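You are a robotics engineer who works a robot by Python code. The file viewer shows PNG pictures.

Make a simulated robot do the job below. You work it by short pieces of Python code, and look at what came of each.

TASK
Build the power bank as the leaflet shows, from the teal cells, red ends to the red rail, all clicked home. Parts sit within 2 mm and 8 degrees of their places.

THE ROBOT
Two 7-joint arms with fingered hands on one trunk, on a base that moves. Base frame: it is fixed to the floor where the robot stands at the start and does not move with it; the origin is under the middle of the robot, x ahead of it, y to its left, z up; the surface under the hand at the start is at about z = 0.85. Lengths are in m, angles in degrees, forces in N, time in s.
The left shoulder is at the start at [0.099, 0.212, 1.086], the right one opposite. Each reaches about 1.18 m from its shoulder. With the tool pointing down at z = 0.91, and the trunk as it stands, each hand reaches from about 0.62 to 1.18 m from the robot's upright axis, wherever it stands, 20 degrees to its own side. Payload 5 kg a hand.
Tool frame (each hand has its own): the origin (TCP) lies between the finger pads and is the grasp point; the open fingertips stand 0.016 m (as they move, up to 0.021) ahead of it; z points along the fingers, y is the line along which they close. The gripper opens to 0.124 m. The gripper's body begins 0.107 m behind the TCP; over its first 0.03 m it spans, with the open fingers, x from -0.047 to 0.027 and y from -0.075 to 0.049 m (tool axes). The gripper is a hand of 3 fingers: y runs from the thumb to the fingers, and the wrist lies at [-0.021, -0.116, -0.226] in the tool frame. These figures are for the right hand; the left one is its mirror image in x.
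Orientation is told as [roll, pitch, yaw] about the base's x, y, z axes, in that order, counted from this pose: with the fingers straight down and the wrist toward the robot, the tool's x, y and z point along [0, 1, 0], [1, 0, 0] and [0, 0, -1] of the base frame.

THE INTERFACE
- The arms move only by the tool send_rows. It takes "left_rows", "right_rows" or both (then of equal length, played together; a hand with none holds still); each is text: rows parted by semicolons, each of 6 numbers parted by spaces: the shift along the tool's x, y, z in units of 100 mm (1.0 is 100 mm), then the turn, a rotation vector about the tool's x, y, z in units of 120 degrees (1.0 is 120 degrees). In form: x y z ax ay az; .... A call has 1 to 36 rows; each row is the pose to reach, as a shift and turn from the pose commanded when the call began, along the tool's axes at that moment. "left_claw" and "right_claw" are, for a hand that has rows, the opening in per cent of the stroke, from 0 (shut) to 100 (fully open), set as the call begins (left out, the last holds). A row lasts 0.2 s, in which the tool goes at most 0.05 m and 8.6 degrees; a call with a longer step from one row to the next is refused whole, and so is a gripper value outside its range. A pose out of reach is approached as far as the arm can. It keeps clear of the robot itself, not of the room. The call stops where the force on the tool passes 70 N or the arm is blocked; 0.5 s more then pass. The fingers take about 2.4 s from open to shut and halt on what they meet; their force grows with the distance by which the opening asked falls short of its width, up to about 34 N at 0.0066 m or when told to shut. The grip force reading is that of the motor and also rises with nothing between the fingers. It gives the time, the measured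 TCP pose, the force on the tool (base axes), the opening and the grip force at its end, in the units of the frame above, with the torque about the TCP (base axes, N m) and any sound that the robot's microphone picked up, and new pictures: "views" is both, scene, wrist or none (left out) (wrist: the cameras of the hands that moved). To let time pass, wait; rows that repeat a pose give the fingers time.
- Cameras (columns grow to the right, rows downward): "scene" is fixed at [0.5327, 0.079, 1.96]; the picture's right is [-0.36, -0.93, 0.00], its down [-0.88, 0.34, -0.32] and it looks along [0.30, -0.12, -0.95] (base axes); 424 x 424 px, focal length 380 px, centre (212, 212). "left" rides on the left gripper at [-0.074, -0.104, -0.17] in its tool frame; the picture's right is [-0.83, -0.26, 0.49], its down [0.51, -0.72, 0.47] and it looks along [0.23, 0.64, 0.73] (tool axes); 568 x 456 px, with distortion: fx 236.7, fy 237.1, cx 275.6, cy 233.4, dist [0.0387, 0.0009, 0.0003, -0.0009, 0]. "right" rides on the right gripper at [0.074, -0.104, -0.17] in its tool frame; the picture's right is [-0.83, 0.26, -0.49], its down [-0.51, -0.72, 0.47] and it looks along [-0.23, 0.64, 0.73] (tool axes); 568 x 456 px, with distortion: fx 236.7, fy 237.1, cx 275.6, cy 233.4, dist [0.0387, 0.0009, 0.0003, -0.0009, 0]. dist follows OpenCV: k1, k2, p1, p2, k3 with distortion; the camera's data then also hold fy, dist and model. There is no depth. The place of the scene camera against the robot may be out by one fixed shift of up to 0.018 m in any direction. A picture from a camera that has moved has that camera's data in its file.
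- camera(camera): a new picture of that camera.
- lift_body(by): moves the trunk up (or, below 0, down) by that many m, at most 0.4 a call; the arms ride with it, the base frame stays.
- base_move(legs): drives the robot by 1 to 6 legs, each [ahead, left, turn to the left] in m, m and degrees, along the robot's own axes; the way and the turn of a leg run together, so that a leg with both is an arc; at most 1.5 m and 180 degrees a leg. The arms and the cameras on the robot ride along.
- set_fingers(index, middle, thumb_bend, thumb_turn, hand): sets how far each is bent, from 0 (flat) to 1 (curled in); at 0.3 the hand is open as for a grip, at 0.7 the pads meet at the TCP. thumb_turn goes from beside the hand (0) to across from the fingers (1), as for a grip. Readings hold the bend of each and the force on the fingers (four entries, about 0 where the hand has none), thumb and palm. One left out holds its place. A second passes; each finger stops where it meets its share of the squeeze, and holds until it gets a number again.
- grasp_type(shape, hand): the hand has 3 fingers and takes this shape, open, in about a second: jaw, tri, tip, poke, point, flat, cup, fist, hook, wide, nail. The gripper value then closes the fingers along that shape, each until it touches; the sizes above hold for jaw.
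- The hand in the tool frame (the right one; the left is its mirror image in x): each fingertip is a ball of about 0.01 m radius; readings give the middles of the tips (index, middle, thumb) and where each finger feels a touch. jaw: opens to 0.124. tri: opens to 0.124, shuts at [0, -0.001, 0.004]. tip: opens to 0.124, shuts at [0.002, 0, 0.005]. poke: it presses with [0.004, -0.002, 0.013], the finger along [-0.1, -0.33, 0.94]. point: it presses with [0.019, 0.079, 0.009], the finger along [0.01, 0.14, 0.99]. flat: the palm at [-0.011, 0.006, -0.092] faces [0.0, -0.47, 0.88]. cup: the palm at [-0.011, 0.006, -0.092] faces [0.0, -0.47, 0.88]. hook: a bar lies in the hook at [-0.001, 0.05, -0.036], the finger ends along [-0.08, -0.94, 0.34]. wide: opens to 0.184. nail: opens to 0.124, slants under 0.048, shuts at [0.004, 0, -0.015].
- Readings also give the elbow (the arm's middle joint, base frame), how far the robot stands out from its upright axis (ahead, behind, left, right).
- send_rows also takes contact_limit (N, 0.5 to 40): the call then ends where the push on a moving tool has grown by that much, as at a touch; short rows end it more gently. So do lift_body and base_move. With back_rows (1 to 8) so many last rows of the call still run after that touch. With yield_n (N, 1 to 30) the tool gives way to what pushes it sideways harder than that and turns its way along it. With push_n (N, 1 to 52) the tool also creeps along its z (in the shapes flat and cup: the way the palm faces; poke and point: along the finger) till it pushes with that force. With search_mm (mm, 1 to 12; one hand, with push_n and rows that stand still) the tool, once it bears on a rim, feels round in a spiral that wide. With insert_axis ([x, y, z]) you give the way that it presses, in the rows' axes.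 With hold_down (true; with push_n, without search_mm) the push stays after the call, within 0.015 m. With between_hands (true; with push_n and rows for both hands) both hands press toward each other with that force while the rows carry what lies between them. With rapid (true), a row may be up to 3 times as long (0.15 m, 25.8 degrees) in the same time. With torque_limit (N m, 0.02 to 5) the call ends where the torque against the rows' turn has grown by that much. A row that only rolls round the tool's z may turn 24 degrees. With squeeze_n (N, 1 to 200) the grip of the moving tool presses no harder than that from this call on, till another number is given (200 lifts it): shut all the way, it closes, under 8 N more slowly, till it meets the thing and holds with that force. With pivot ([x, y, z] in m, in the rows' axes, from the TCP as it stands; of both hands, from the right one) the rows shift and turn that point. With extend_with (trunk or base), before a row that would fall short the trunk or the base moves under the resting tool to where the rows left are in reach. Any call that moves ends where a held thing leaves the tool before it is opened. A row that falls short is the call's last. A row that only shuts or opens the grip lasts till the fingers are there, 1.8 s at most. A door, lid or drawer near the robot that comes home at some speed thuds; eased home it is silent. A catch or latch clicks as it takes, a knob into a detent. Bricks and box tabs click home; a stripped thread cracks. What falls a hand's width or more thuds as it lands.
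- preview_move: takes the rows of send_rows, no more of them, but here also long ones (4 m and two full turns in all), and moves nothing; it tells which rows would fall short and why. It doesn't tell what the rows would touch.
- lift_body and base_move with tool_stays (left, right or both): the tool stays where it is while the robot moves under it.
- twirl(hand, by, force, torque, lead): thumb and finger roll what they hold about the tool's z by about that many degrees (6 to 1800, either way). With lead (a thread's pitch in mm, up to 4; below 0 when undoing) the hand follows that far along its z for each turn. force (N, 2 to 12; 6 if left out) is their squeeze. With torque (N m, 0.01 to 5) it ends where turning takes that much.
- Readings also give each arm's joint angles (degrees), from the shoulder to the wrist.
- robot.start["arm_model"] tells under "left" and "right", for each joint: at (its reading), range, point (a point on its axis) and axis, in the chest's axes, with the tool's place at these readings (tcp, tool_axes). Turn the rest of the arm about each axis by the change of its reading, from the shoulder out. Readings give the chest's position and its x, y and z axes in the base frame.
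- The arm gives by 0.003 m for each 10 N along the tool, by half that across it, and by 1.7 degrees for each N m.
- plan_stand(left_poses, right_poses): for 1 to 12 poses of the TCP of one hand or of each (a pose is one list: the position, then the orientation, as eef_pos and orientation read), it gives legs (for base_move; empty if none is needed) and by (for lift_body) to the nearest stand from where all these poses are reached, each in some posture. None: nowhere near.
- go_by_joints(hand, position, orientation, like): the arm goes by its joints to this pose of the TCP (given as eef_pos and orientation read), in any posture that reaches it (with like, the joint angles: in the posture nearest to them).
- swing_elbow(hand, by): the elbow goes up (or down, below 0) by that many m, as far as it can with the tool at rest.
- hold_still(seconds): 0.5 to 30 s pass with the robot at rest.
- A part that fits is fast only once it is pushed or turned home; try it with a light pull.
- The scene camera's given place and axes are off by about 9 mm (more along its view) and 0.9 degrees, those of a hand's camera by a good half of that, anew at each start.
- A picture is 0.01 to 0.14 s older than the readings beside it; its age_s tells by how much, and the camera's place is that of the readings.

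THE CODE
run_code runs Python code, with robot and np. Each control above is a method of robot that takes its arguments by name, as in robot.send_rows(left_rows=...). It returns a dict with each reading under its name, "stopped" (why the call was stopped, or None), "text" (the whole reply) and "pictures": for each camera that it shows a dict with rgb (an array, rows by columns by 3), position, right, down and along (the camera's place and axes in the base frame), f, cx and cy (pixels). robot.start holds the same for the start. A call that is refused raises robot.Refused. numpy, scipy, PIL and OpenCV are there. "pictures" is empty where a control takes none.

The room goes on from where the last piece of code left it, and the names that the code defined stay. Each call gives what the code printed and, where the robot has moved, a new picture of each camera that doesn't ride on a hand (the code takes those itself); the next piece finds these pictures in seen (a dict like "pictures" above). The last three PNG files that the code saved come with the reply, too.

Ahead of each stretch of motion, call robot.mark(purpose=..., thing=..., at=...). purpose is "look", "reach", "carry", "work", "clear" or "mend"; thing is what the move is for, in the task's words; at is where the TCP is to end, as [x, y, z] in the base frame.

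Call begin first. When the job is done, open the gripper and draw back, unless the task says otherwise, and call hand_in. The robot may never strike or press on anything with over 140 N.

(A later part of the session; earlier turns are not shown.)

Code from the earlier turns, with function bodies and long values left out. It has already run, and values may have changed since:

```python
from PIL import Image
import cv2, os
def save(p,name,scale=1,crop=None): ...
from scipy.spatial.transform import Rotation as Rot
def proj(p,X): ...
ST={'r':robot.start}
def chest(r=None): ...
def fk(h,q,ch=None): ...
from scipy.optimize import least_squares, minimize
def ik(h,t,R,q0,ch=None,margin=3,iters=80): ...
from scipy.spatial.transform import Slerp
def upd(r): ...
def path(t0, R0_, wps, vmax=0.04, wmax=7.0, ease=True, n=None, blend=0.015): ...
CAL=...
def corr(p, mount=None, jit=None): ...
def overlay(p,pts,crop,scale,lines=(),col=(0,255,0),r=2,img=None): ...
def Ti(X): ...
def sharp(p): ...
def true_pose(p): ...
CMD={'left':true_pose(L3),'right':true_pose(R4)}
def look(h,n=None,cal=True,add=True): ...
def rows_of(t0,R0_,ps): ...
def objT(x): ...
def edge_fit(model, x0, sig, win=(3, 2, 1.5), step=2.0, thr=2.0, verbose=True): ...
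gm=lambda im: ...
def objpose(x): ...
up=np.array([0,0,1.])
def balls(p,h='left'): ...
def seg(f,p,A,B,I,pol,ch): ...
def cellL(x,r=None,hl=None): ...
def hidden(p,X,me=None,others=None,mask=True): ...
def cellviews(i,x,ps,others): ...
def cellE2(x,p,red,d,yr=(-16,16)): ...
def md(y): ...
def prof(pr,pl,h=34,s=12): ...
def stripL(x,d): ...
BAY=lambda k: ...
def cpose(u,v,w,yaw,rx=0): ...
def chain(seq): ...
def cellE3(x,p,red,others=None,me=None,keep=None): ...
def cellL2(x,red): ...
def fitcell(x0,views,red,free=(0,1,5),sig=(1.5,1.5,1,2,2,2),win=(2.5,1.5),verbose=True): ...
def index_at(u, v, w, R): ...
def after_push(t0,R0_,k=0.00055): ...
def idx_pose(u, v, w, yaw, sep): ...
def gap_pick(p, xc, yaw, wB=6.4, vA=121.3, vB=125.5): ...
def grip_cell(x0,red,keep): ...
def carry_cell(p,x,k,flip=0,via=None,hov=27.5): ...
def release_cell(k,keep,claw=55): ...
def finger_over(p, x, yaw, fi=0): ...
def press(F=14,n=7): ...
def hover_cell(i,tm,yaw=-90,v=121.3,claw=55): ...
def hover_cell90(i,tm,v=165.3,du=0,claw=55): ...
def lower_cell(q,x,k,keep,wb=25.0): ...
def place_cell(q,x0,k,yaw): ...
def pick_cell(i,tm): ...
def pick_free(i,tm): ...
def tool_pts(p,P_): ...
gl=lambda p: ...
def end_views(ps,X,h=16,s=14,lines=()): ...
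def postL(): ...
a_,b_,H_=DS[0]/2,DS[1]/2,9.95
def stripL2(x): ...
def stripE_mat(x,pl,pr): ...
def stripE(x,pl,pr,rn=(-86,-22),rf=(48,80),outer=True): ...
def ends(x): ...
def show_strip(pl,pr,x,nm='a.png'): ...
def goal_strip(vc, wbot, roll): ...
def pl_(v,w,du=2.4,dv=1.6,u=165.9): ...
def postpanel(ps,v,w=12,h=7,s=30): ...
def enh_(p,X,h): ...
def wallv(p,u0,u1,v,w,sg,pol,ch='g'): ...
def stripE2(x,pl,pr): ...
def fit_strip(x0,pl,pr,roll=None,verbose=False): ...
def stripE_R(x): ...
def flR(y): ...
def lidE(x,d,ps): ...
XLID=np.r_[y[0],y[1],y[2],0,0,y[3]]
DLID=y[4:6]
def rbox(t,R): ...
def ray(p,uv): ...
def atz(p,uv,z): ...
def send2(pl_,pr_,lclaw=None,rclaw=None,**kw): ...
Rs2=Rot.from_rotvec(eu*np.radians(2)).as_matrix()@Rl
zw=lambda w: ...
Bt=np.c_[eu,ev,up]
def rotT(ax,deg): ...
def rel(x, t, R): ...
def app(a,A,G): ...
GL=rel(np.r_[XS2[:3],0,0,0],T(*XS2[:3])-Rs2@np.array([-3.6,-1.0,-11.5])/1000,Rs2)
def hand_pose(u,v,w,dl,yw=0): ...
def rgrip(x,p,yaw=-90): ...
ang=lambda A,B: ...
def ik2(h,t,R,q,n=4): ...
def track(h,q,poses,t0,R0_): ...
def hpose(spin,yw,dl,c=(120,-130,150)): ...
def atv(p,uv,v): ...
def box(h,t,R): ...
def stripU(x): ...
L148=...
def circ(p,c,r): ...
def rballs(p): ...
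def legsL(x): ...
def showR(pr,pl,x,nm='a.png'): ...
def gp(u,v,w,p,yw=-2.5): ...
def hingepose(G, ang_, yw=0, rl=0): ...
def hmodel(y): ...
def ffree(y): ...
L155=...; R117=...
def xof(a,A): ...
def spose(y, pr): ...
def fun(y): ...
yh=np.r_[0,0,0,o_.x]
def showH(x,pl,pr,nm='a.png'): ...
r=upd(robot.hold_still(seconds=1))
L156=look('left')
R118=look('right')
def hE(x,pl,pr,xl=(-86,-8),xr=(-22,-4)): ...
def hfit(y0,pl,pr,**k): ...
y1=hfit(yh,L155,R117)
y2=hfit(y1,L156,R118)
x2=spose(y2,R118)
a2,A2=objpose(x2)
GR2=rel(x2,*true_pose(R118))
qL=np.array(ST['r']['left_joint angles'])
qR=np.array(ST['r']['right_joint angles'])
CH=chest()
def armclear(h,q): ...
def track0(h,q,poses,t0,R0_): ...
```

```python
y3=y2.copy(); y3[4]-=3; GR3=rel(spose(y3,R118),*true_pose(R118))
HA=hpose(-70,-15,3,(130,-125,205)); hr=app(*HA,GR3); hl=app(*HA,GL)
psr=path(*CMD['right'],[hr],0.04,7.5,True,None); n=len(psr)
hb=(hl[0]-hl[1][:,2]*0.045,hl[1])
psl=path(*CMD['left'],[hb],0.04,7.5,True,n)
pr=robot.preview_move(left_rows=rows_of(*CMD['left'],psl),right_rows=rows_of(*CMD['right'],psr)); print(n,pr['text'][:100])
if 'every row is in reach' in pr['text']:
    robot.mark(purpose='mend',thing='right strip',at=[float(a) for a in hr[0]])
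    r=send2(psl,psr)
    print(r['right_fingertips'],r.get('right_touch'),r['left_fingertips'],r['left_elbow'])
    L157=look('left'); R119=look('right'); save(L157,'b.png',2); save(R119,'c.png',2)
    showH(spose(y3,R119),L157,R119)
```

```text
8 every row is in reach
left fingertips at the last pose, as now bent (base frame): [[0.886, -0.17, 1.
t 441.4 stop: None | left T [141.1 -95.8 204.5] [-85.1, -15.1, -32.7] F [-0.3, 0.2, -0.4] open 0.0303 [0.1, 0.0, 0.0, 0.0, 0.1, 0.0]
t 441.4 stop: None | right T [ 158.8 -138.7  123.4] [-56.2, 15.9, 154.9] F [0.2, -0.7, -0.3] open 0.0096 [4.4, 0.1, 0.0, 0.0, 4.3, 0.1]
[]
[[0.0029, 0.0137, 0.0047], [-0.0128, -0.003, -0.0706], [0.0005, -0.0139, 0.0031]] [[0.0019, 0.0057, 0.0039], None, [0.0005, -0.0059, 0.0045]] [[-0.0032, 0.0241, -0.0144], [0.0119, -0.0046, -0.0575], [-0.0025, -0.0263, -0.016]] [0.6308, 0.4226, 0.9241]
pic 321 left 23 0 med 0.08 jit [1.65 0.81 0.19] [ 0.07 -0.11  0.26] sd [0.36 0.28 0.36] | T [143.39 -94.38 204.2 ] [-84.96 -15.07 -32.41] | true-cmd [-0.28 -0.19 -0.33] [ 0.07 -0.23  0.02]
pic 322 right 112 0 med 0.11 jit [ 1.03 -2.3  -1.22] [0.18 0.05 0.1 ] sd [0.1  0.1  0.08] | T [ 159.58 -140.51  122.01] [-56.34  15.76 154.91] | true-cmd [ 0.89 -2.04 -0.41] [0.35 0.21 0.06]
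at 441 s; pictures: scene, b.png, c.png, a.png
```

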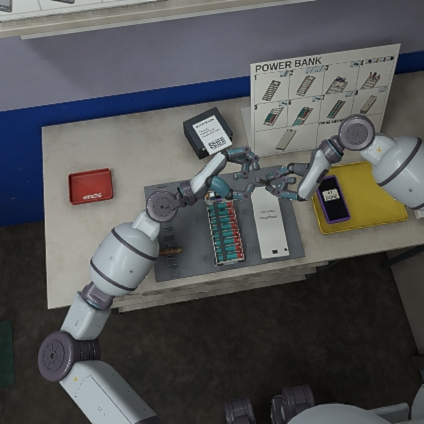

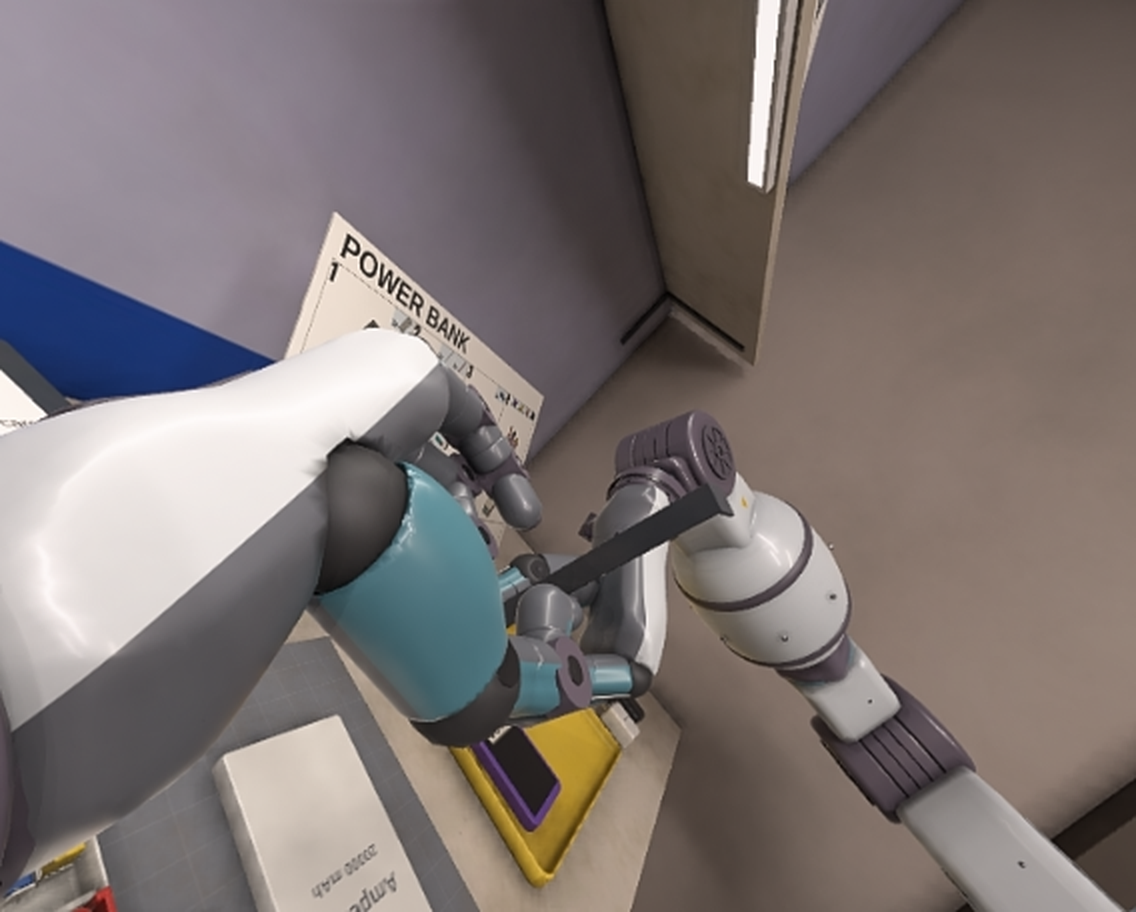

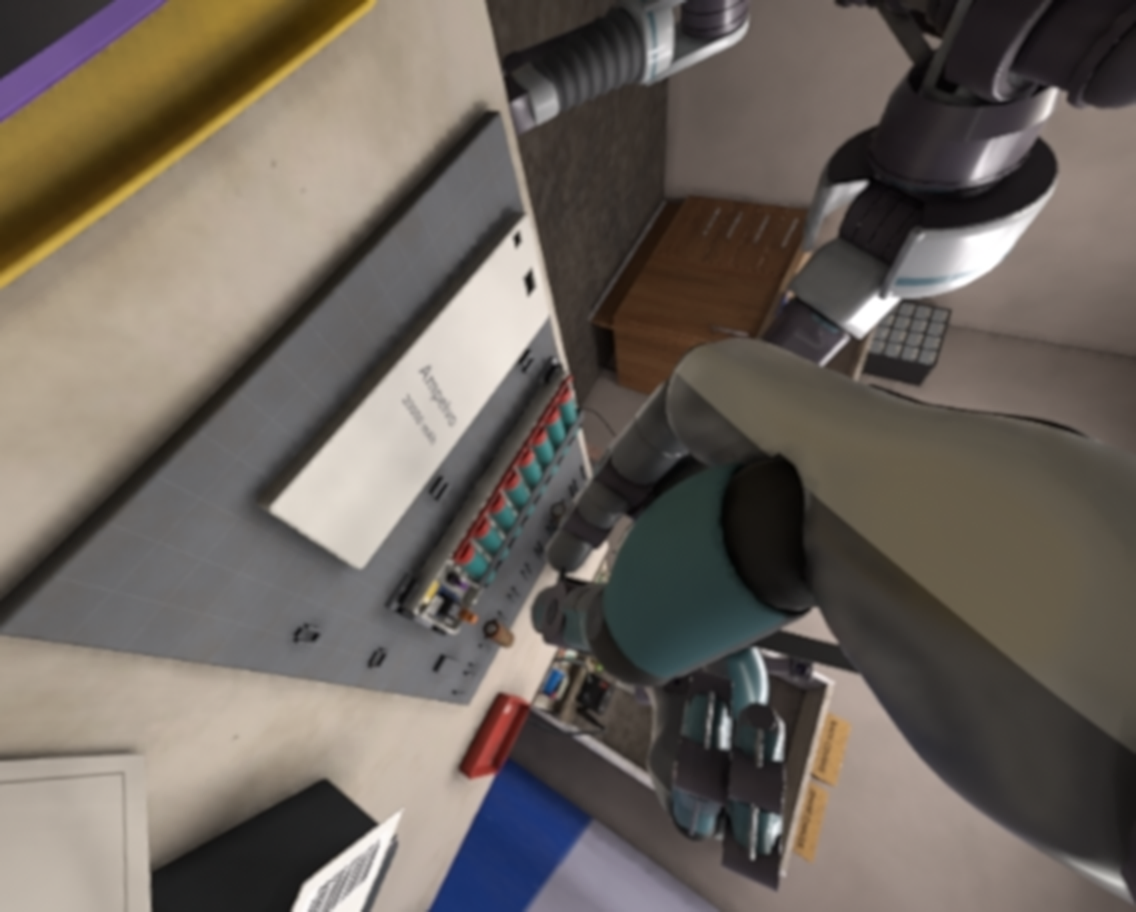

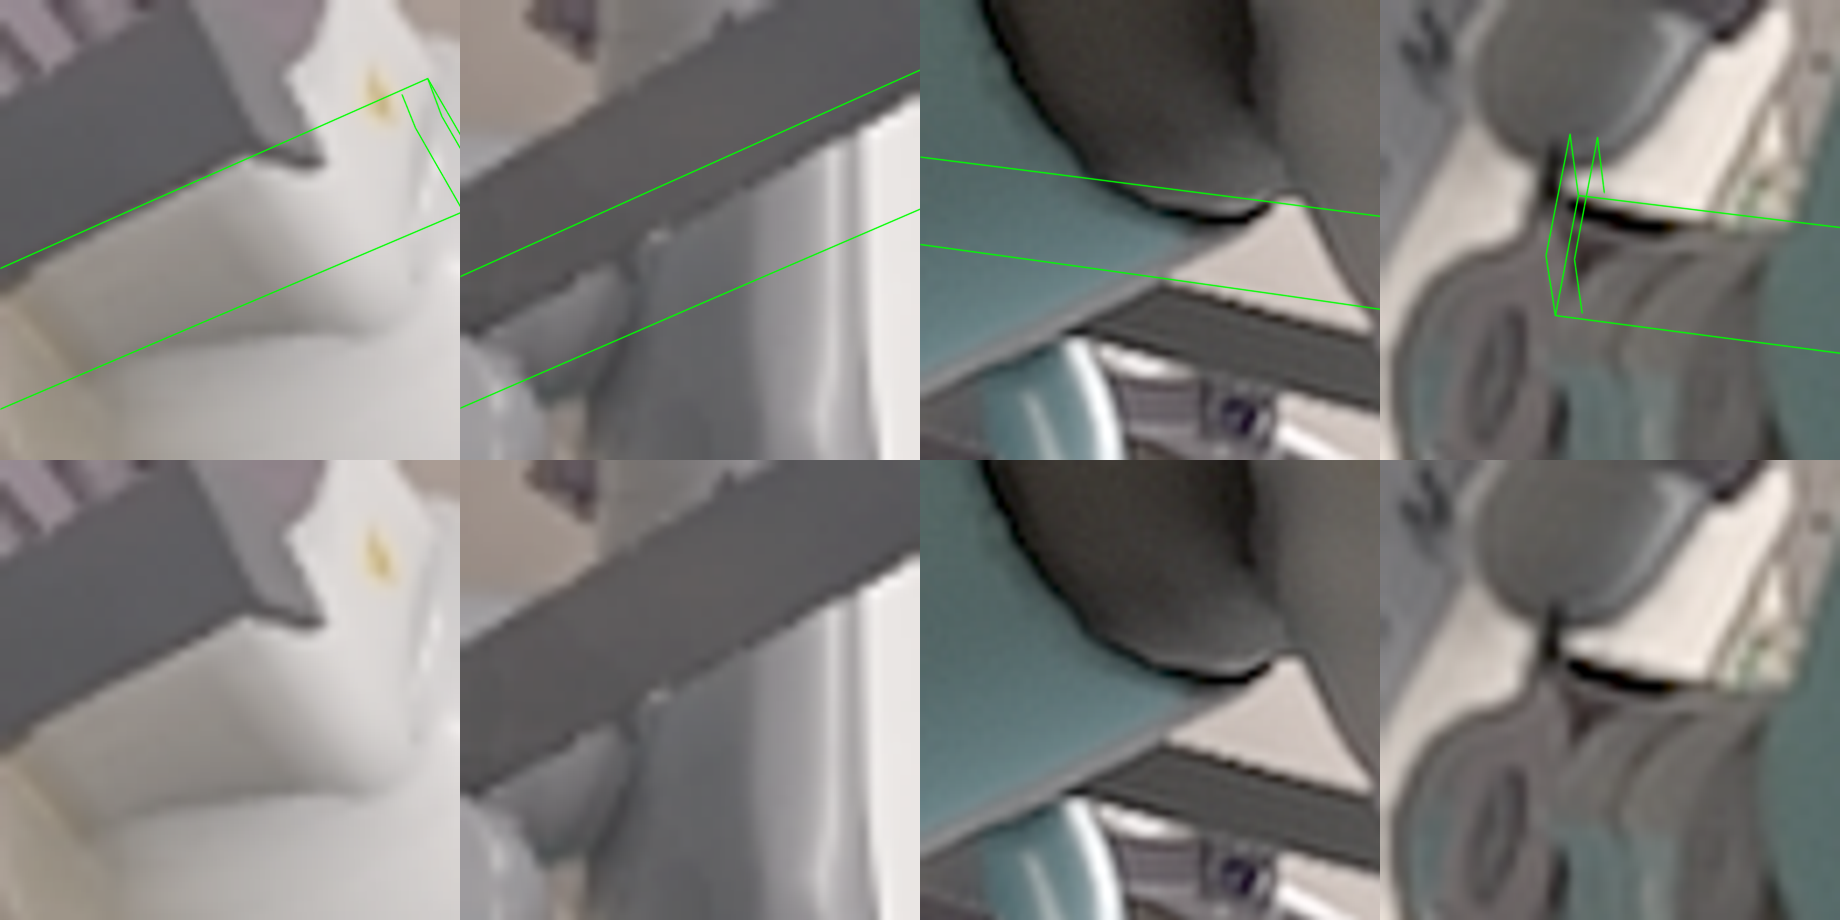

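```python
def hinit(y,pl,pr,end,cl,cr_):
    def fun(z):
        f=objT(spose(np.r_[y[:3],z],pr)); ql=corr(pl); q=corr(pr)
        def dl(q,uv):
            L_=proj(q,np.array([f((-40,0,0)),f((40,0,0))])); d=L_[1]-L_[0]; n=np.array([-d[1],d[0]])/np.linalg.norm(d); return (np.array(uv)/2-.25-L_[0])@n
        return np.r_[proj(ql,f((-a_,0,0)))-np.array(end)/2+.25,dl(ql,cl),dl(q,cr_),(z[0]-y[3])/10]
    o_=least_squares(fun,y[3:]); print(np.round(o_.x,1),np.round(o_.fun,1)); return np.r_[y[:3],o_.x]
y4=hinit(np.r_[-1,0.5,-1,y3[3:]],L157,R119,(715.5,499),(570,577),(820,650))
def hE(x,pl,pr,xl=(-86,0),xr=(-15,8)):
    f=objT(x)
    E=[seg(f,pl,(xl[0],-b_,0),(xl[1],-b_,0),(0,1,0),-1,'g'),seg(f,pl,(xl[0],b_,-.8),(xl[1],b_,-.8),(0,-1,0),-1,'g'),seg(f,pl,(-a_,-b_+1,0),(-a_,b_-1,0),(1,0,0),-1,'g'),
       seg(f,pl,(-a_,-b_+3,-H_),(-a_,b_-1,-H_),(0,0,1),-1,'g'),seg(f,pl,(-a_+2.4,b_,-3),(-a_+2.4,b_,-H_+1),(0,-1,0),-1,'g')]
    if pr is not None: E+=[seg(f,pr,(xr[0],-b_,0),(xr[1],-b_,0),(0,1,0),-1,'g'),seg(f,pr,(xr[0],b_,-1),(xr[1]-6,b_,-1),(0,-1,0),-1,'g')]
    return E
y4=hfit(y4,L157,R119); x4=spose(y4,R119); a4,A4=objpose(x4); print('normal',np.round(Bt.T@A4[:,2],2),'x',np.round(Bt.T@A4[:,0],2),np.round(x4,1))
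t,R=true_pose(L157); print('in left tool',np.round(R.T@(a4-t)*1000,1))
showH(x4,L157,R119)
```

```text
[ 1.3 -3.5 -3.9] [0.1 0.1 0.4 0.6 0. ]
x [-0.04  1.4  -1.8  -2.2  -3.56 -2.85] 
sd [0.4  0.4  0.6  1.24 0.36 0.15]
321:46/-0.06 321:40/0.01 321:7/0.13 321:4/-0.07 321:2/0.28 322:6/0.35 -
normal [ 0.3   0.92 -0.26] x [ 0.28 -0.35 -0.9 ] [ 137.3 -101.   196.2 -126.5   63.7  -51.7]
in left tool [ 6.1 -5.1  9. ]
at 441 s; pictures: a.png
```

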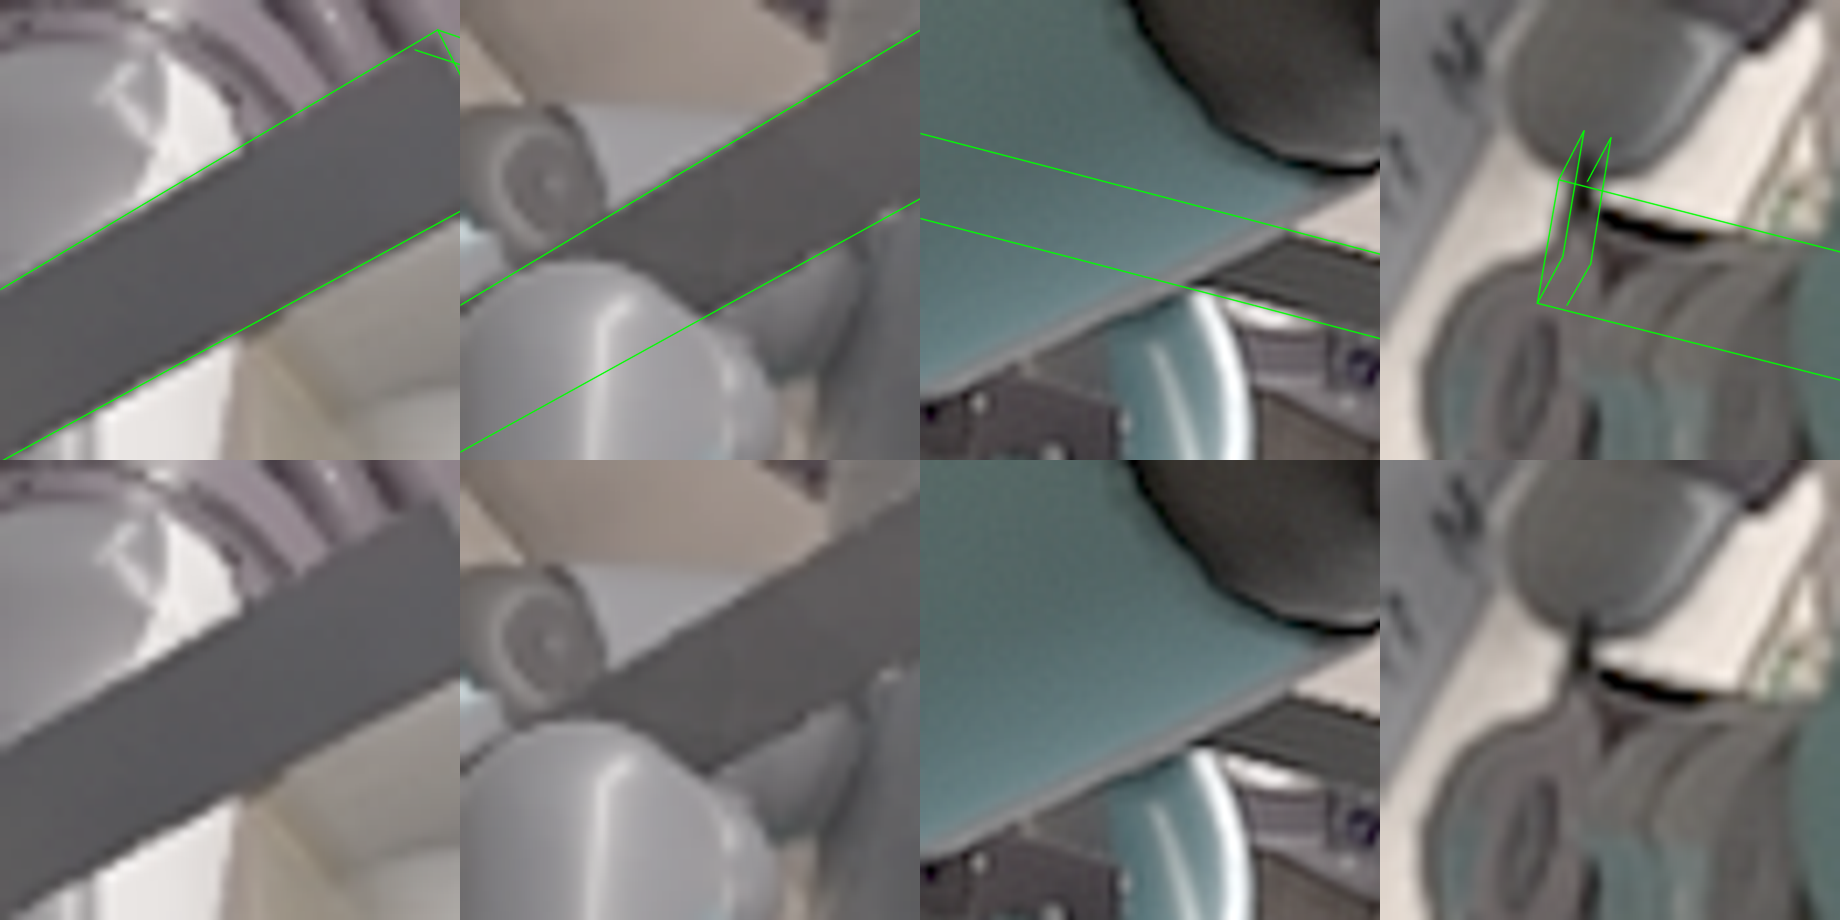

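```python
qL=np.array(ST['r']['left_joint angles']); CH=chest()
def armclear(h,q):
    P=Ti(fk(h,q,CH)[2][[3,5]]); s=np.linspace(0,1,21)[:,None]; X=P[0]+s*(P[1]-P[0]); rad=np.interp(s[:,0],[0,.3,.6,.8,1],[60,50,80,75,60])
    d=np.hypot(np.maximum(0,-55-X[:,0]),np.maximum(0,X[:,2]-25*(X[:,0]>-30)+12))-rad; return round(d.min())
print(qL,armclear('left',qL),np.round(Ti(fk('left',qL)[2][[3,5]])))
hl=app(a4,A4,GL); t,R=true_pose(L157)
print('turn',np.round(np.degrees(Rot.from_matrix(R.T@hl[1]).as_rotvec()),1),np.round(R.T@(hl[0]-t)*1000,1))
for fr in (1,0.7,0.5):
    Rg=R@Rot.from_rotvec(fr*Rot.from_matrix(R.T@hl[1]).as_rotvec()).as_matrix()
    q4=track0('left',qL,[(hl[0],Rg)],*CMD['left']); print(fr,np.round(q4),armclear('left',q4),np.round(Ti(fk('left',q4)[2][[3,5]])),np.round(box('left',hl[0],Rg)[-2:]))
```

```text
[ 95.5  43.2 -54.2 100.4 140.6 -29.7  10.2] 33 [[-190.  447.   57.]
 [ 125.  157.  173.]]
turn [ -2.2 -18.4   3.1] [ 5.8 -3.6 20.9]
1 [ 80.  32. -41.  98. 151. -31.  -1.] -63 [[-206.  377.  -52.]
 [ 124.  118.   88.]] [[ 93.  96. 193.]
 [124. 118.  89.]]
0.7 [ 84.  36. -45.  99. 148. -30.   2.] -38 [[-200.  400.  -23.]
 [ 122.  127.  110.]] [[ 90.  95. 212.]
 [122. 127. 111.]]
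0.5 [ 87.  38. -48. 100. 146. -29.   4.] -20 [[-196.  414.   -2.]
 [ 121.  131.  126.]] [[ 87.  93. 224.]
 [120. 132. 126.]]
at 441 s; pictures: none, as the robot has not moved
```

```python
tl,Rl=true_pose(L157); trr,Rrr=true_pose(R119)
rv=Rot.from_matrix(hl[1]@Rl.T).as_rotvec()
Dr=Rot.from_rotvec(-0.66*rv).as_matrix(); a5=a4+up*0.03; A5=Dr@A4
print('normal',np.round(Bt.T@A5[:,2],2))
hl5=app(a5,A5,GL); Rl5=Rot.from_rotvec(0.2*rv).as_matrix()@Rl
cl_=a5-Rl5@(GL[1].T@(-GL[0]))-Rl5[:,2]*0.010
tgl=(CMD['left'][0]+(cl_-tl),Rl5@Rl.T@CMD['left'][1])
q4=track0('left',qL,[(cl_+Rl5[:,2]*0.01,Rl5)],*CMD['left']); print(np.round(q4),armclear('left',q4))
n=8; s_=(1-np.cos(np.pi*np.arange(1,n+1)/n))/2; psr=[]
for s in s_:
    D_=Rot.from_rotvec(-0.66*rv*s).as_matrix(); psr.append((CMD['right'][0]+(a4+up*0.03*s+D_@(trr-a4)-trr),D_@CMD['right'][1]))
sl=Slerp([0,1],Rot.from_matrix([CMD['left'][1],tgl[1]]))
psl=[(CMD['left'][0]+s*(tgl[0]-CMD['left'][0]),sl(s).as_matrix()) for s in s_]
pr=robot.preview_move(left_rows=rows_of(*CMD['left'],psl),right_rows=rows_of(*CMD['right'],psr)); print(n,pr['text'][:100])
if 'every row is in reach' in pr['text'] and armclear('left',q4)>15:
    r=send2(psl,psr)
    print(r['right_fingertips'],r.get('right_touch'),r['left_fingertips'],r['left_elbow'])
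    L158=look('left'); R120=look('right'); save(L158,'b.png',2); save(R120,'c.png',2)
    showH(spose(y4,R120),L158,R120)
```

```text
normal [ 0.27  0.96 -0.05]
[ 95.  41. -53. 102. 142. -27.  11.] 30
8 every row is in reach
left fingertips at the last pose, as now bent (base frame): [[0.88, -0.177, 1.
t 443.3 stop: None | left T [ 139.1 -104.2  223.1] [-88.7, -15.4, -31.9] F [0.9, 0.5, 0.3] open 0.0303 [0.0, 0.0, 0.0, 0.1, 0.0, 0.0]
t 443.3 stop: None | right T [ 162.3 -122.1  147.5] [-69.0, 15.1, 153.4] F [-0.8, 0.3, -0.2] open 0.0099 [3.9, 0.1, 0.0, 0.0, 3.9, 0.0]
[]
[[0.0029, 0.0137, 0.0047], [-0.0129, -0.0034, -0.0688], [0.0005, -0.0148, 0.0028]] [[0.0028, 0.0059, 0.0044], None, [0.0009, -0.0054, 0.0041]] [[-0.0032, 0.0241, -0.0144], [0.0119, -0.0046, -0.0575], [-0.0025, -0.0263, -0.016]] [0.6334, 0.4052, 0.9052]
pic 323 left 6 0 med 0.06 jit [ 0.65 -0.56 -0.09] [-0.01 -0.06  0.05] sd [0.43 0.39 0.49] | T [ 139.17 -104.14  222.59] [-88.76 -15.46 -31.85] | true-cmd [ 0.29 -1.32 -0.76] [ 0.19 -0.    0.17]
pic 324 right 112 0 med 0.13 jit [ 1.54 -2.35 -1.  ] [0.25 0.08 0.14] sd [0.09 0.09 0.07] | T [ 163.28 -123.73  146.98] [-69.21  14.91 153.49] | true-cmd [ 0.16 -2.23 -0.01] [0.56 0.2  0.18]
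at 443 s; pictures: scene, b.png, c.png, a.png
```

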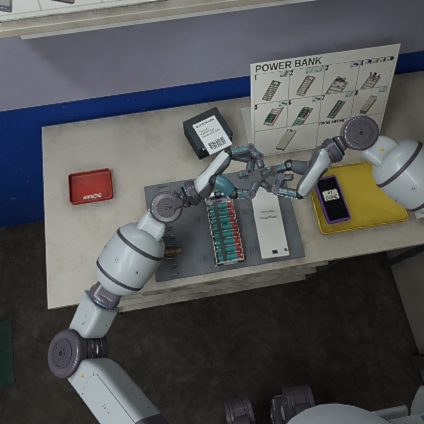

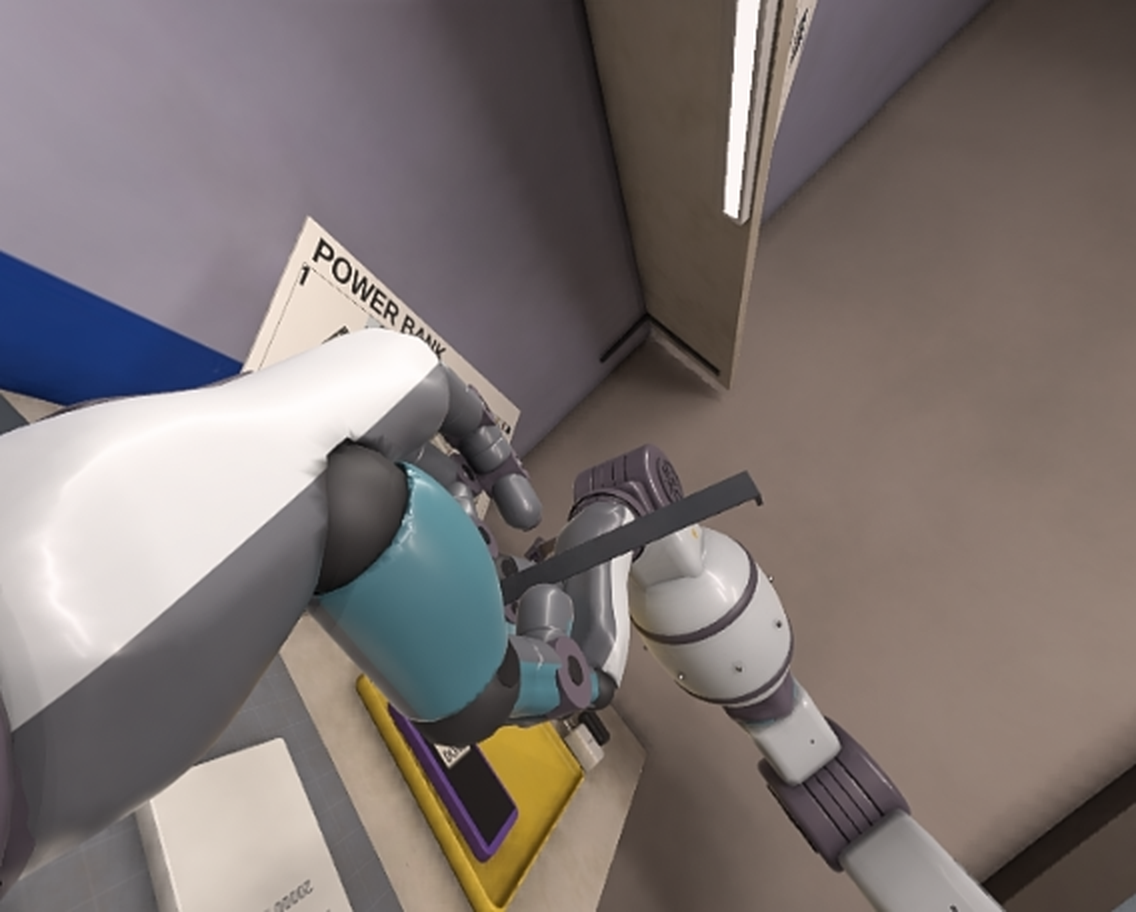

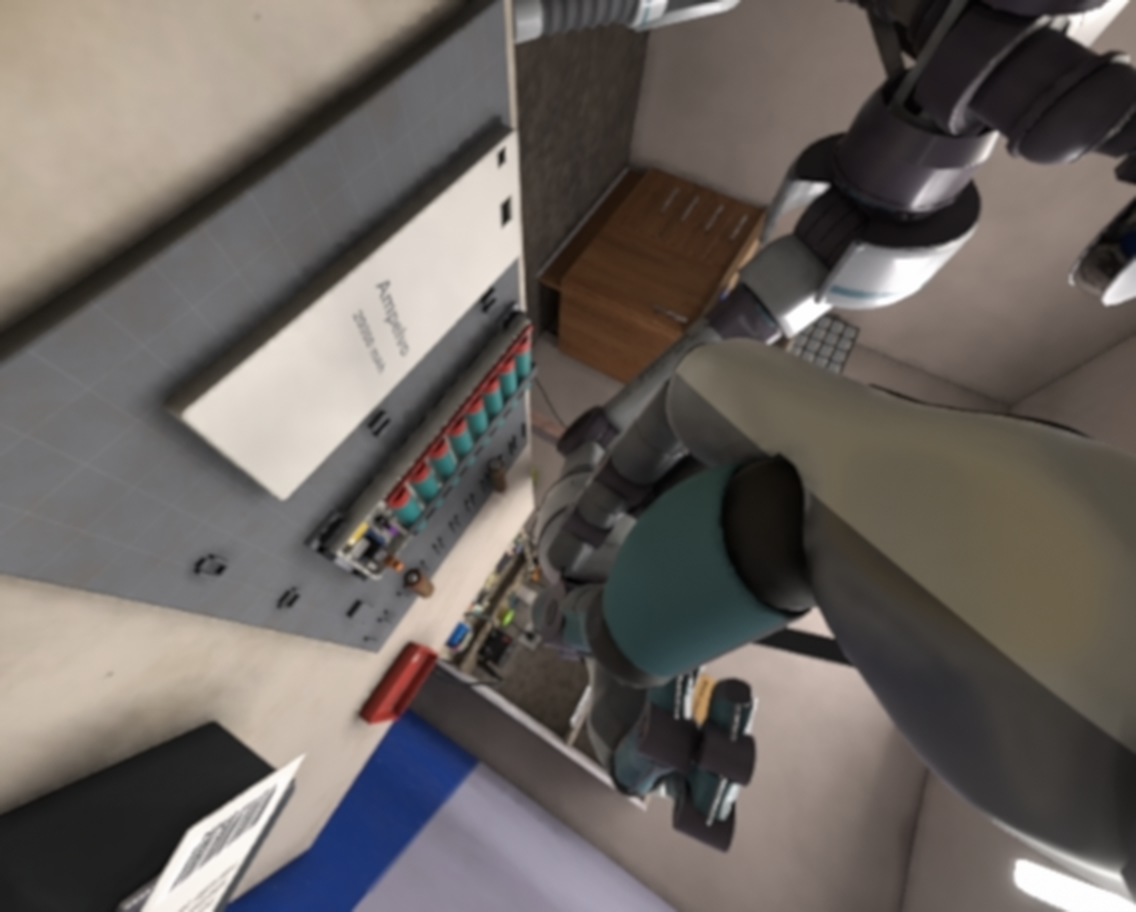

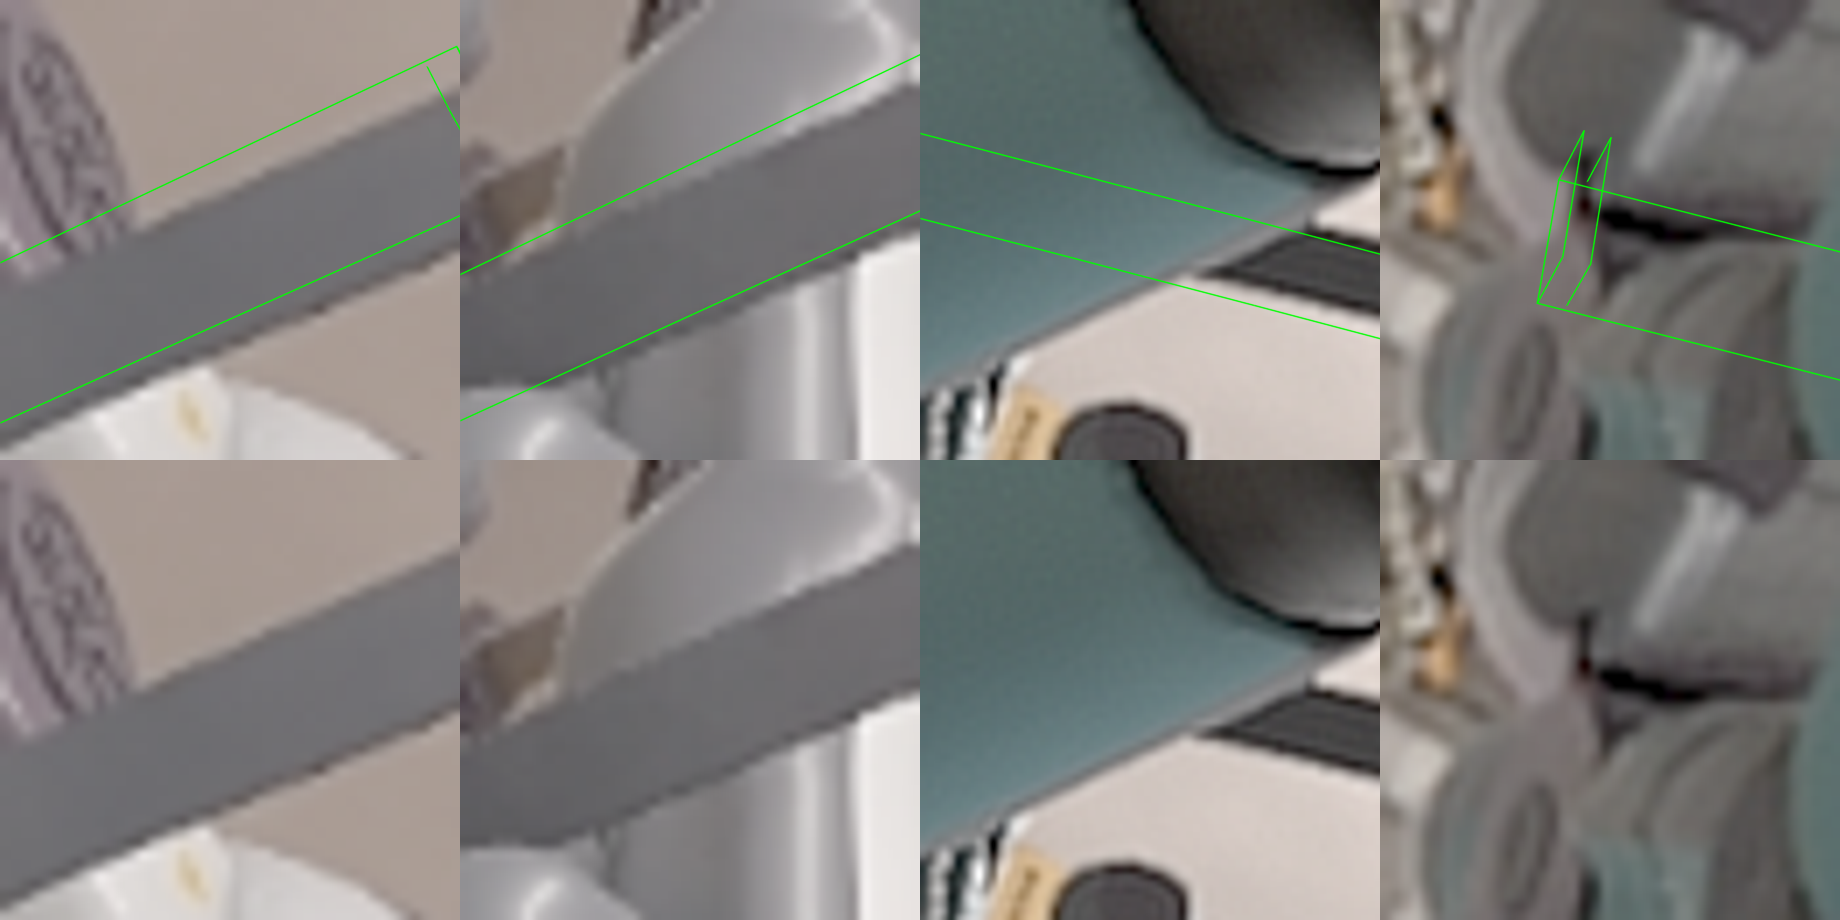

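```python
def hE(x,pl,pr,xl=(-86,14),xr=(-18,2)):
    f=objT(x)
    E=[seg(f,pl,(xl[0],-b_,0),(xl[1],-b_,0),(0,1,0),-1,'g'),seg(f,pl,(xl[0],b_,-.8),(-10,b_,-.8),(0,-1,0),-1,'g'),seg(f,pl,(-a_,-b_+1,0),(-a_,b_-1,0),(1,0,0),0,'g'),
       seg(f,pl,(-a_,-b_+3,-H_),(-a_,b_-1,-H_),(0,0,1),-1,'g'),seg(f,pl,(-a_+2.4,b_,-3),(-a_+2.4,b_,-H_+1),(0,-1,0),-1,'g')]
    if pr is not None: E+=[seg(f,pr,(xr[0],-b_,0),(xr[1],-b_,0),(0,1,0),-1,'g'),seg(f,pr,(xr[0]+5,b_,-1),(xr[1]-8,b_,-1),(0,-1,0),-1,'g')]
    return E
y5=hinit(y4,L158,R120,(754,485),(570,564),(820,645)); y5=hfit(y5,L158,R120)
x5=spose(y5,R120); a5,A5=objpose(x5); t,R=true_pose(L158)
print('normal',np.round(Bt.T@A5[:,2],2),'in left tool',np.round(R.T@(a5-t)*1000,1),'turn',np.round(np.degrees(Rot.from_matrix(R.T@app(a5,A5,GL)[1]).as_rotvec()),1))
B=balls(L158); Ls=legsL(x5)
im1=[overlay(corr(R120),B[[0,2]] if on else [],(330,295,440,375),8,(Ls+[(circ(R120,B[i],0.0085),(255,0,0)) for i in (0,2)]) if on else [],img=gm(sharp(R120))) for on in (1,0)]
im2=[overlay(corr(L158),B[[0,2]] if on else [],(240,225,390,334),880/150,(Ls+[(circ(L158,B[i],0.0085),(255,0,0)) for i in (0,2)]) if on else [],img=gm(sharp(L158)))[:,:880] for on in (1,0)]
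Image.fromarray(np.vstack([np.hstack(im1),np.hstack(im2)])).save('a.png')
```

```text
[-2.1 -0.1 -5.6] [0.5 0.1 0.5 1.1 0. ]
x [ 0.64  1.16 -1.66 -1.77 -6.69 -2.41] 
sd [0.26 0.42 0.62 2.47 1.2  0.42]
323:54/-0.21 323:46/0.01 323:6/0.02 - - 324:10/0.36 -
normal [0.26 0.96 0.  ] in left tool [-4.8 -0.8  3.2] turn [ 0.1  0.7 -0.1]
Traceback (most recent call last):
  File "code291", line 13, in <module>
    Image.fromarray(np.vstack([np.hstack(im1),np.hstack(im2)])).save('a.png')
                    ~~~~~~~~~^^^^^^^^^^^^^^^^^^^^^^^^^^^^^^^^^
ValueError: all the input array dimensions except for the concatenation axis must match exactly, but along dimension 1, the array at index 0 has size 1760 and the array at index 1 has size 1758
at 443 s; pictures: none, as the robot has not moved
```

```python
def showB(x,pl,pr,nm='a.png'):
    B=balls(pl); Ls=legsL(x)
    im1=[overlay(corr(pr),B[[0,2]] if on else [],(330,295,440,375),8,(Ls+[(circ(pr,B[i],0.0085),(255,0,0)) for i in (0,2)]) if on else [],img=gm(sharp(pr))) for on in (1,0)]
    im2=[overlay(corr(pl),B[[0,2]] if on else [],(232,215,408,335),5,(Ls+[(circ(pl,B[i],0.0085),(255,0,0)) for i in (0,2)]) if on else [],img=gm(sharp(pl))) for on in (1,0)]
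    Image.fromarray(np.vstack([np.hstack(im1),np.hstack(im2)])).save(nm)
showB(x5,L158,R120)
Image.fromarray(np.hstack([overlay(corr(L158),[],(350,222,392,264),18,L_,img=gm(sharp(L158))) for L_ in (legsL(x5),[])])).save('b.png')
```

```text
at 443 s; pictures: a.png, b.png
```

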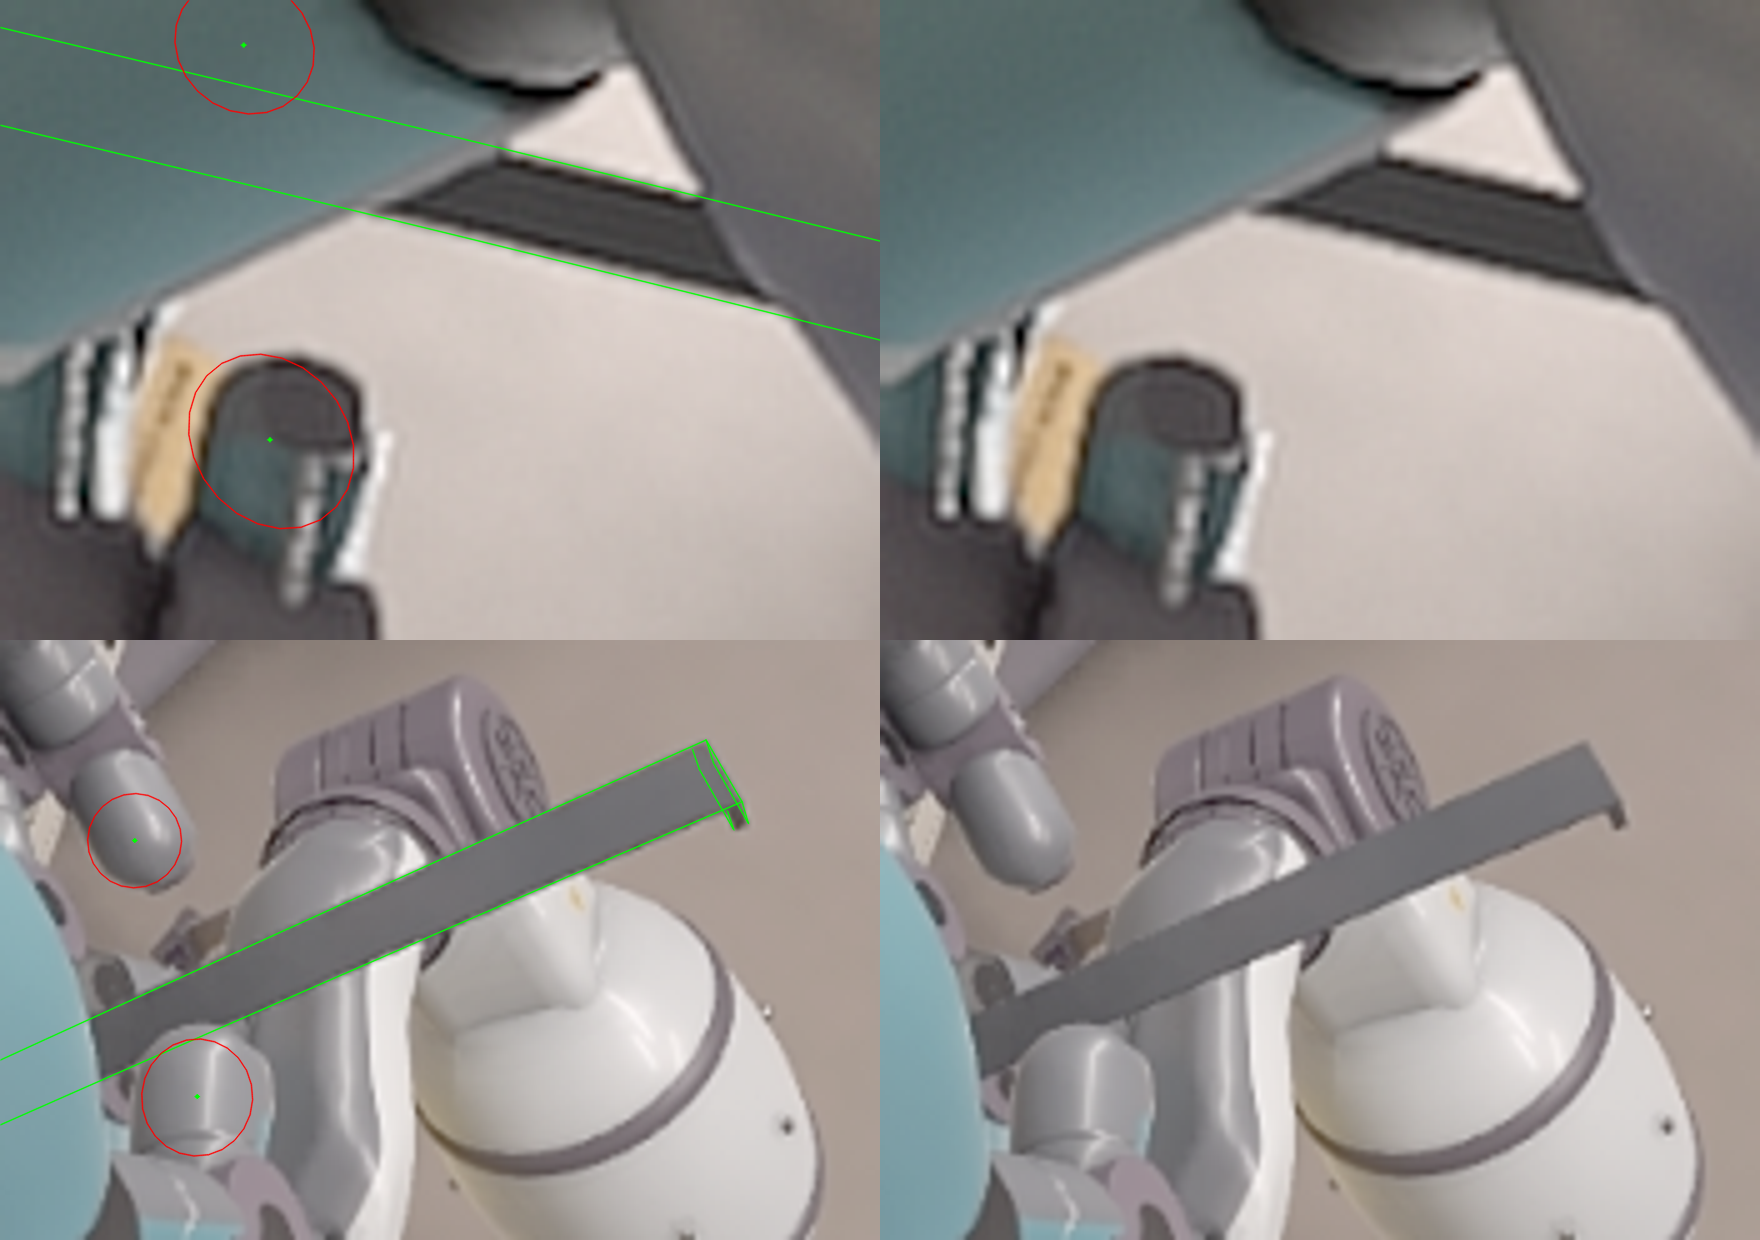

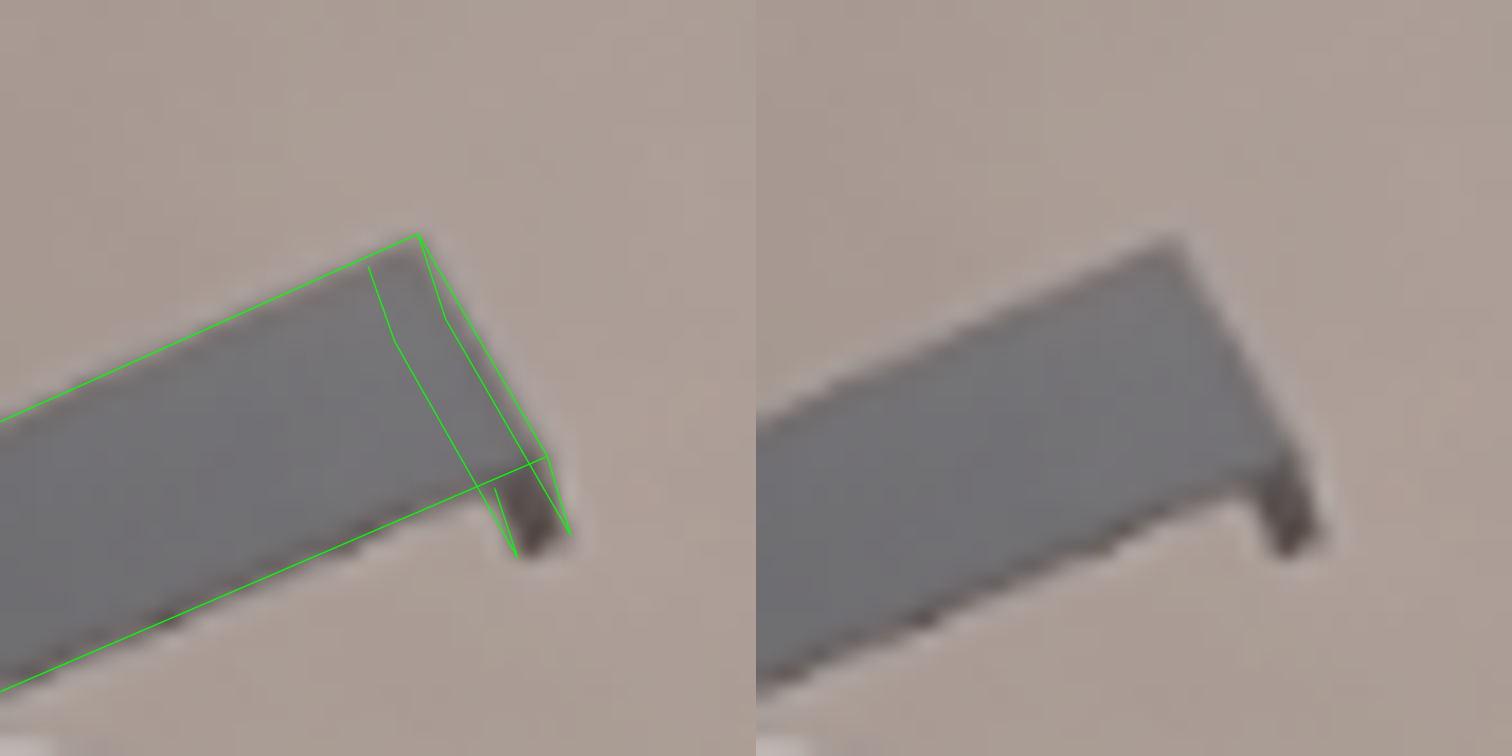

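```python
print(list(CAL.keys()))
S=[robot.camera(camera='scene')['pictures']['scene'] for i in range(16)]
ps_=dict(S[0]); ps_['rgb']=np.mean([s['rgb'] for s in S],0).round().astype(np.uint8)
im=np.mean([s['rgb'].astype(float) for s in S],0); im=im+1.0*(im-cv2.GaussianBlur(im,(0,0),1.0)); im=(255*np.clip(im/255,0,1)**0.6).astype(np.uint8)
B=balls(L158); BR=rballs(R120)
Ls=legsL(x5)+[(circ(L158,B[i],0.001),(255,0,0)) for i in (0,2)]+[(l,(0,0,255)) for l in stripL(XLID,DLID)]
Image.fromarray(np.hstack([overlay(ps_,list(B[[0,2]])+list(BR[[0,2]]) if on else [],(225,145,305,225),11,Ls if on else [],img=im) for on in (1,0)])).save('a.png')
```

```text
['left', 'right', 'grid', 'marks']
at 443 s; pictures: a.png
```

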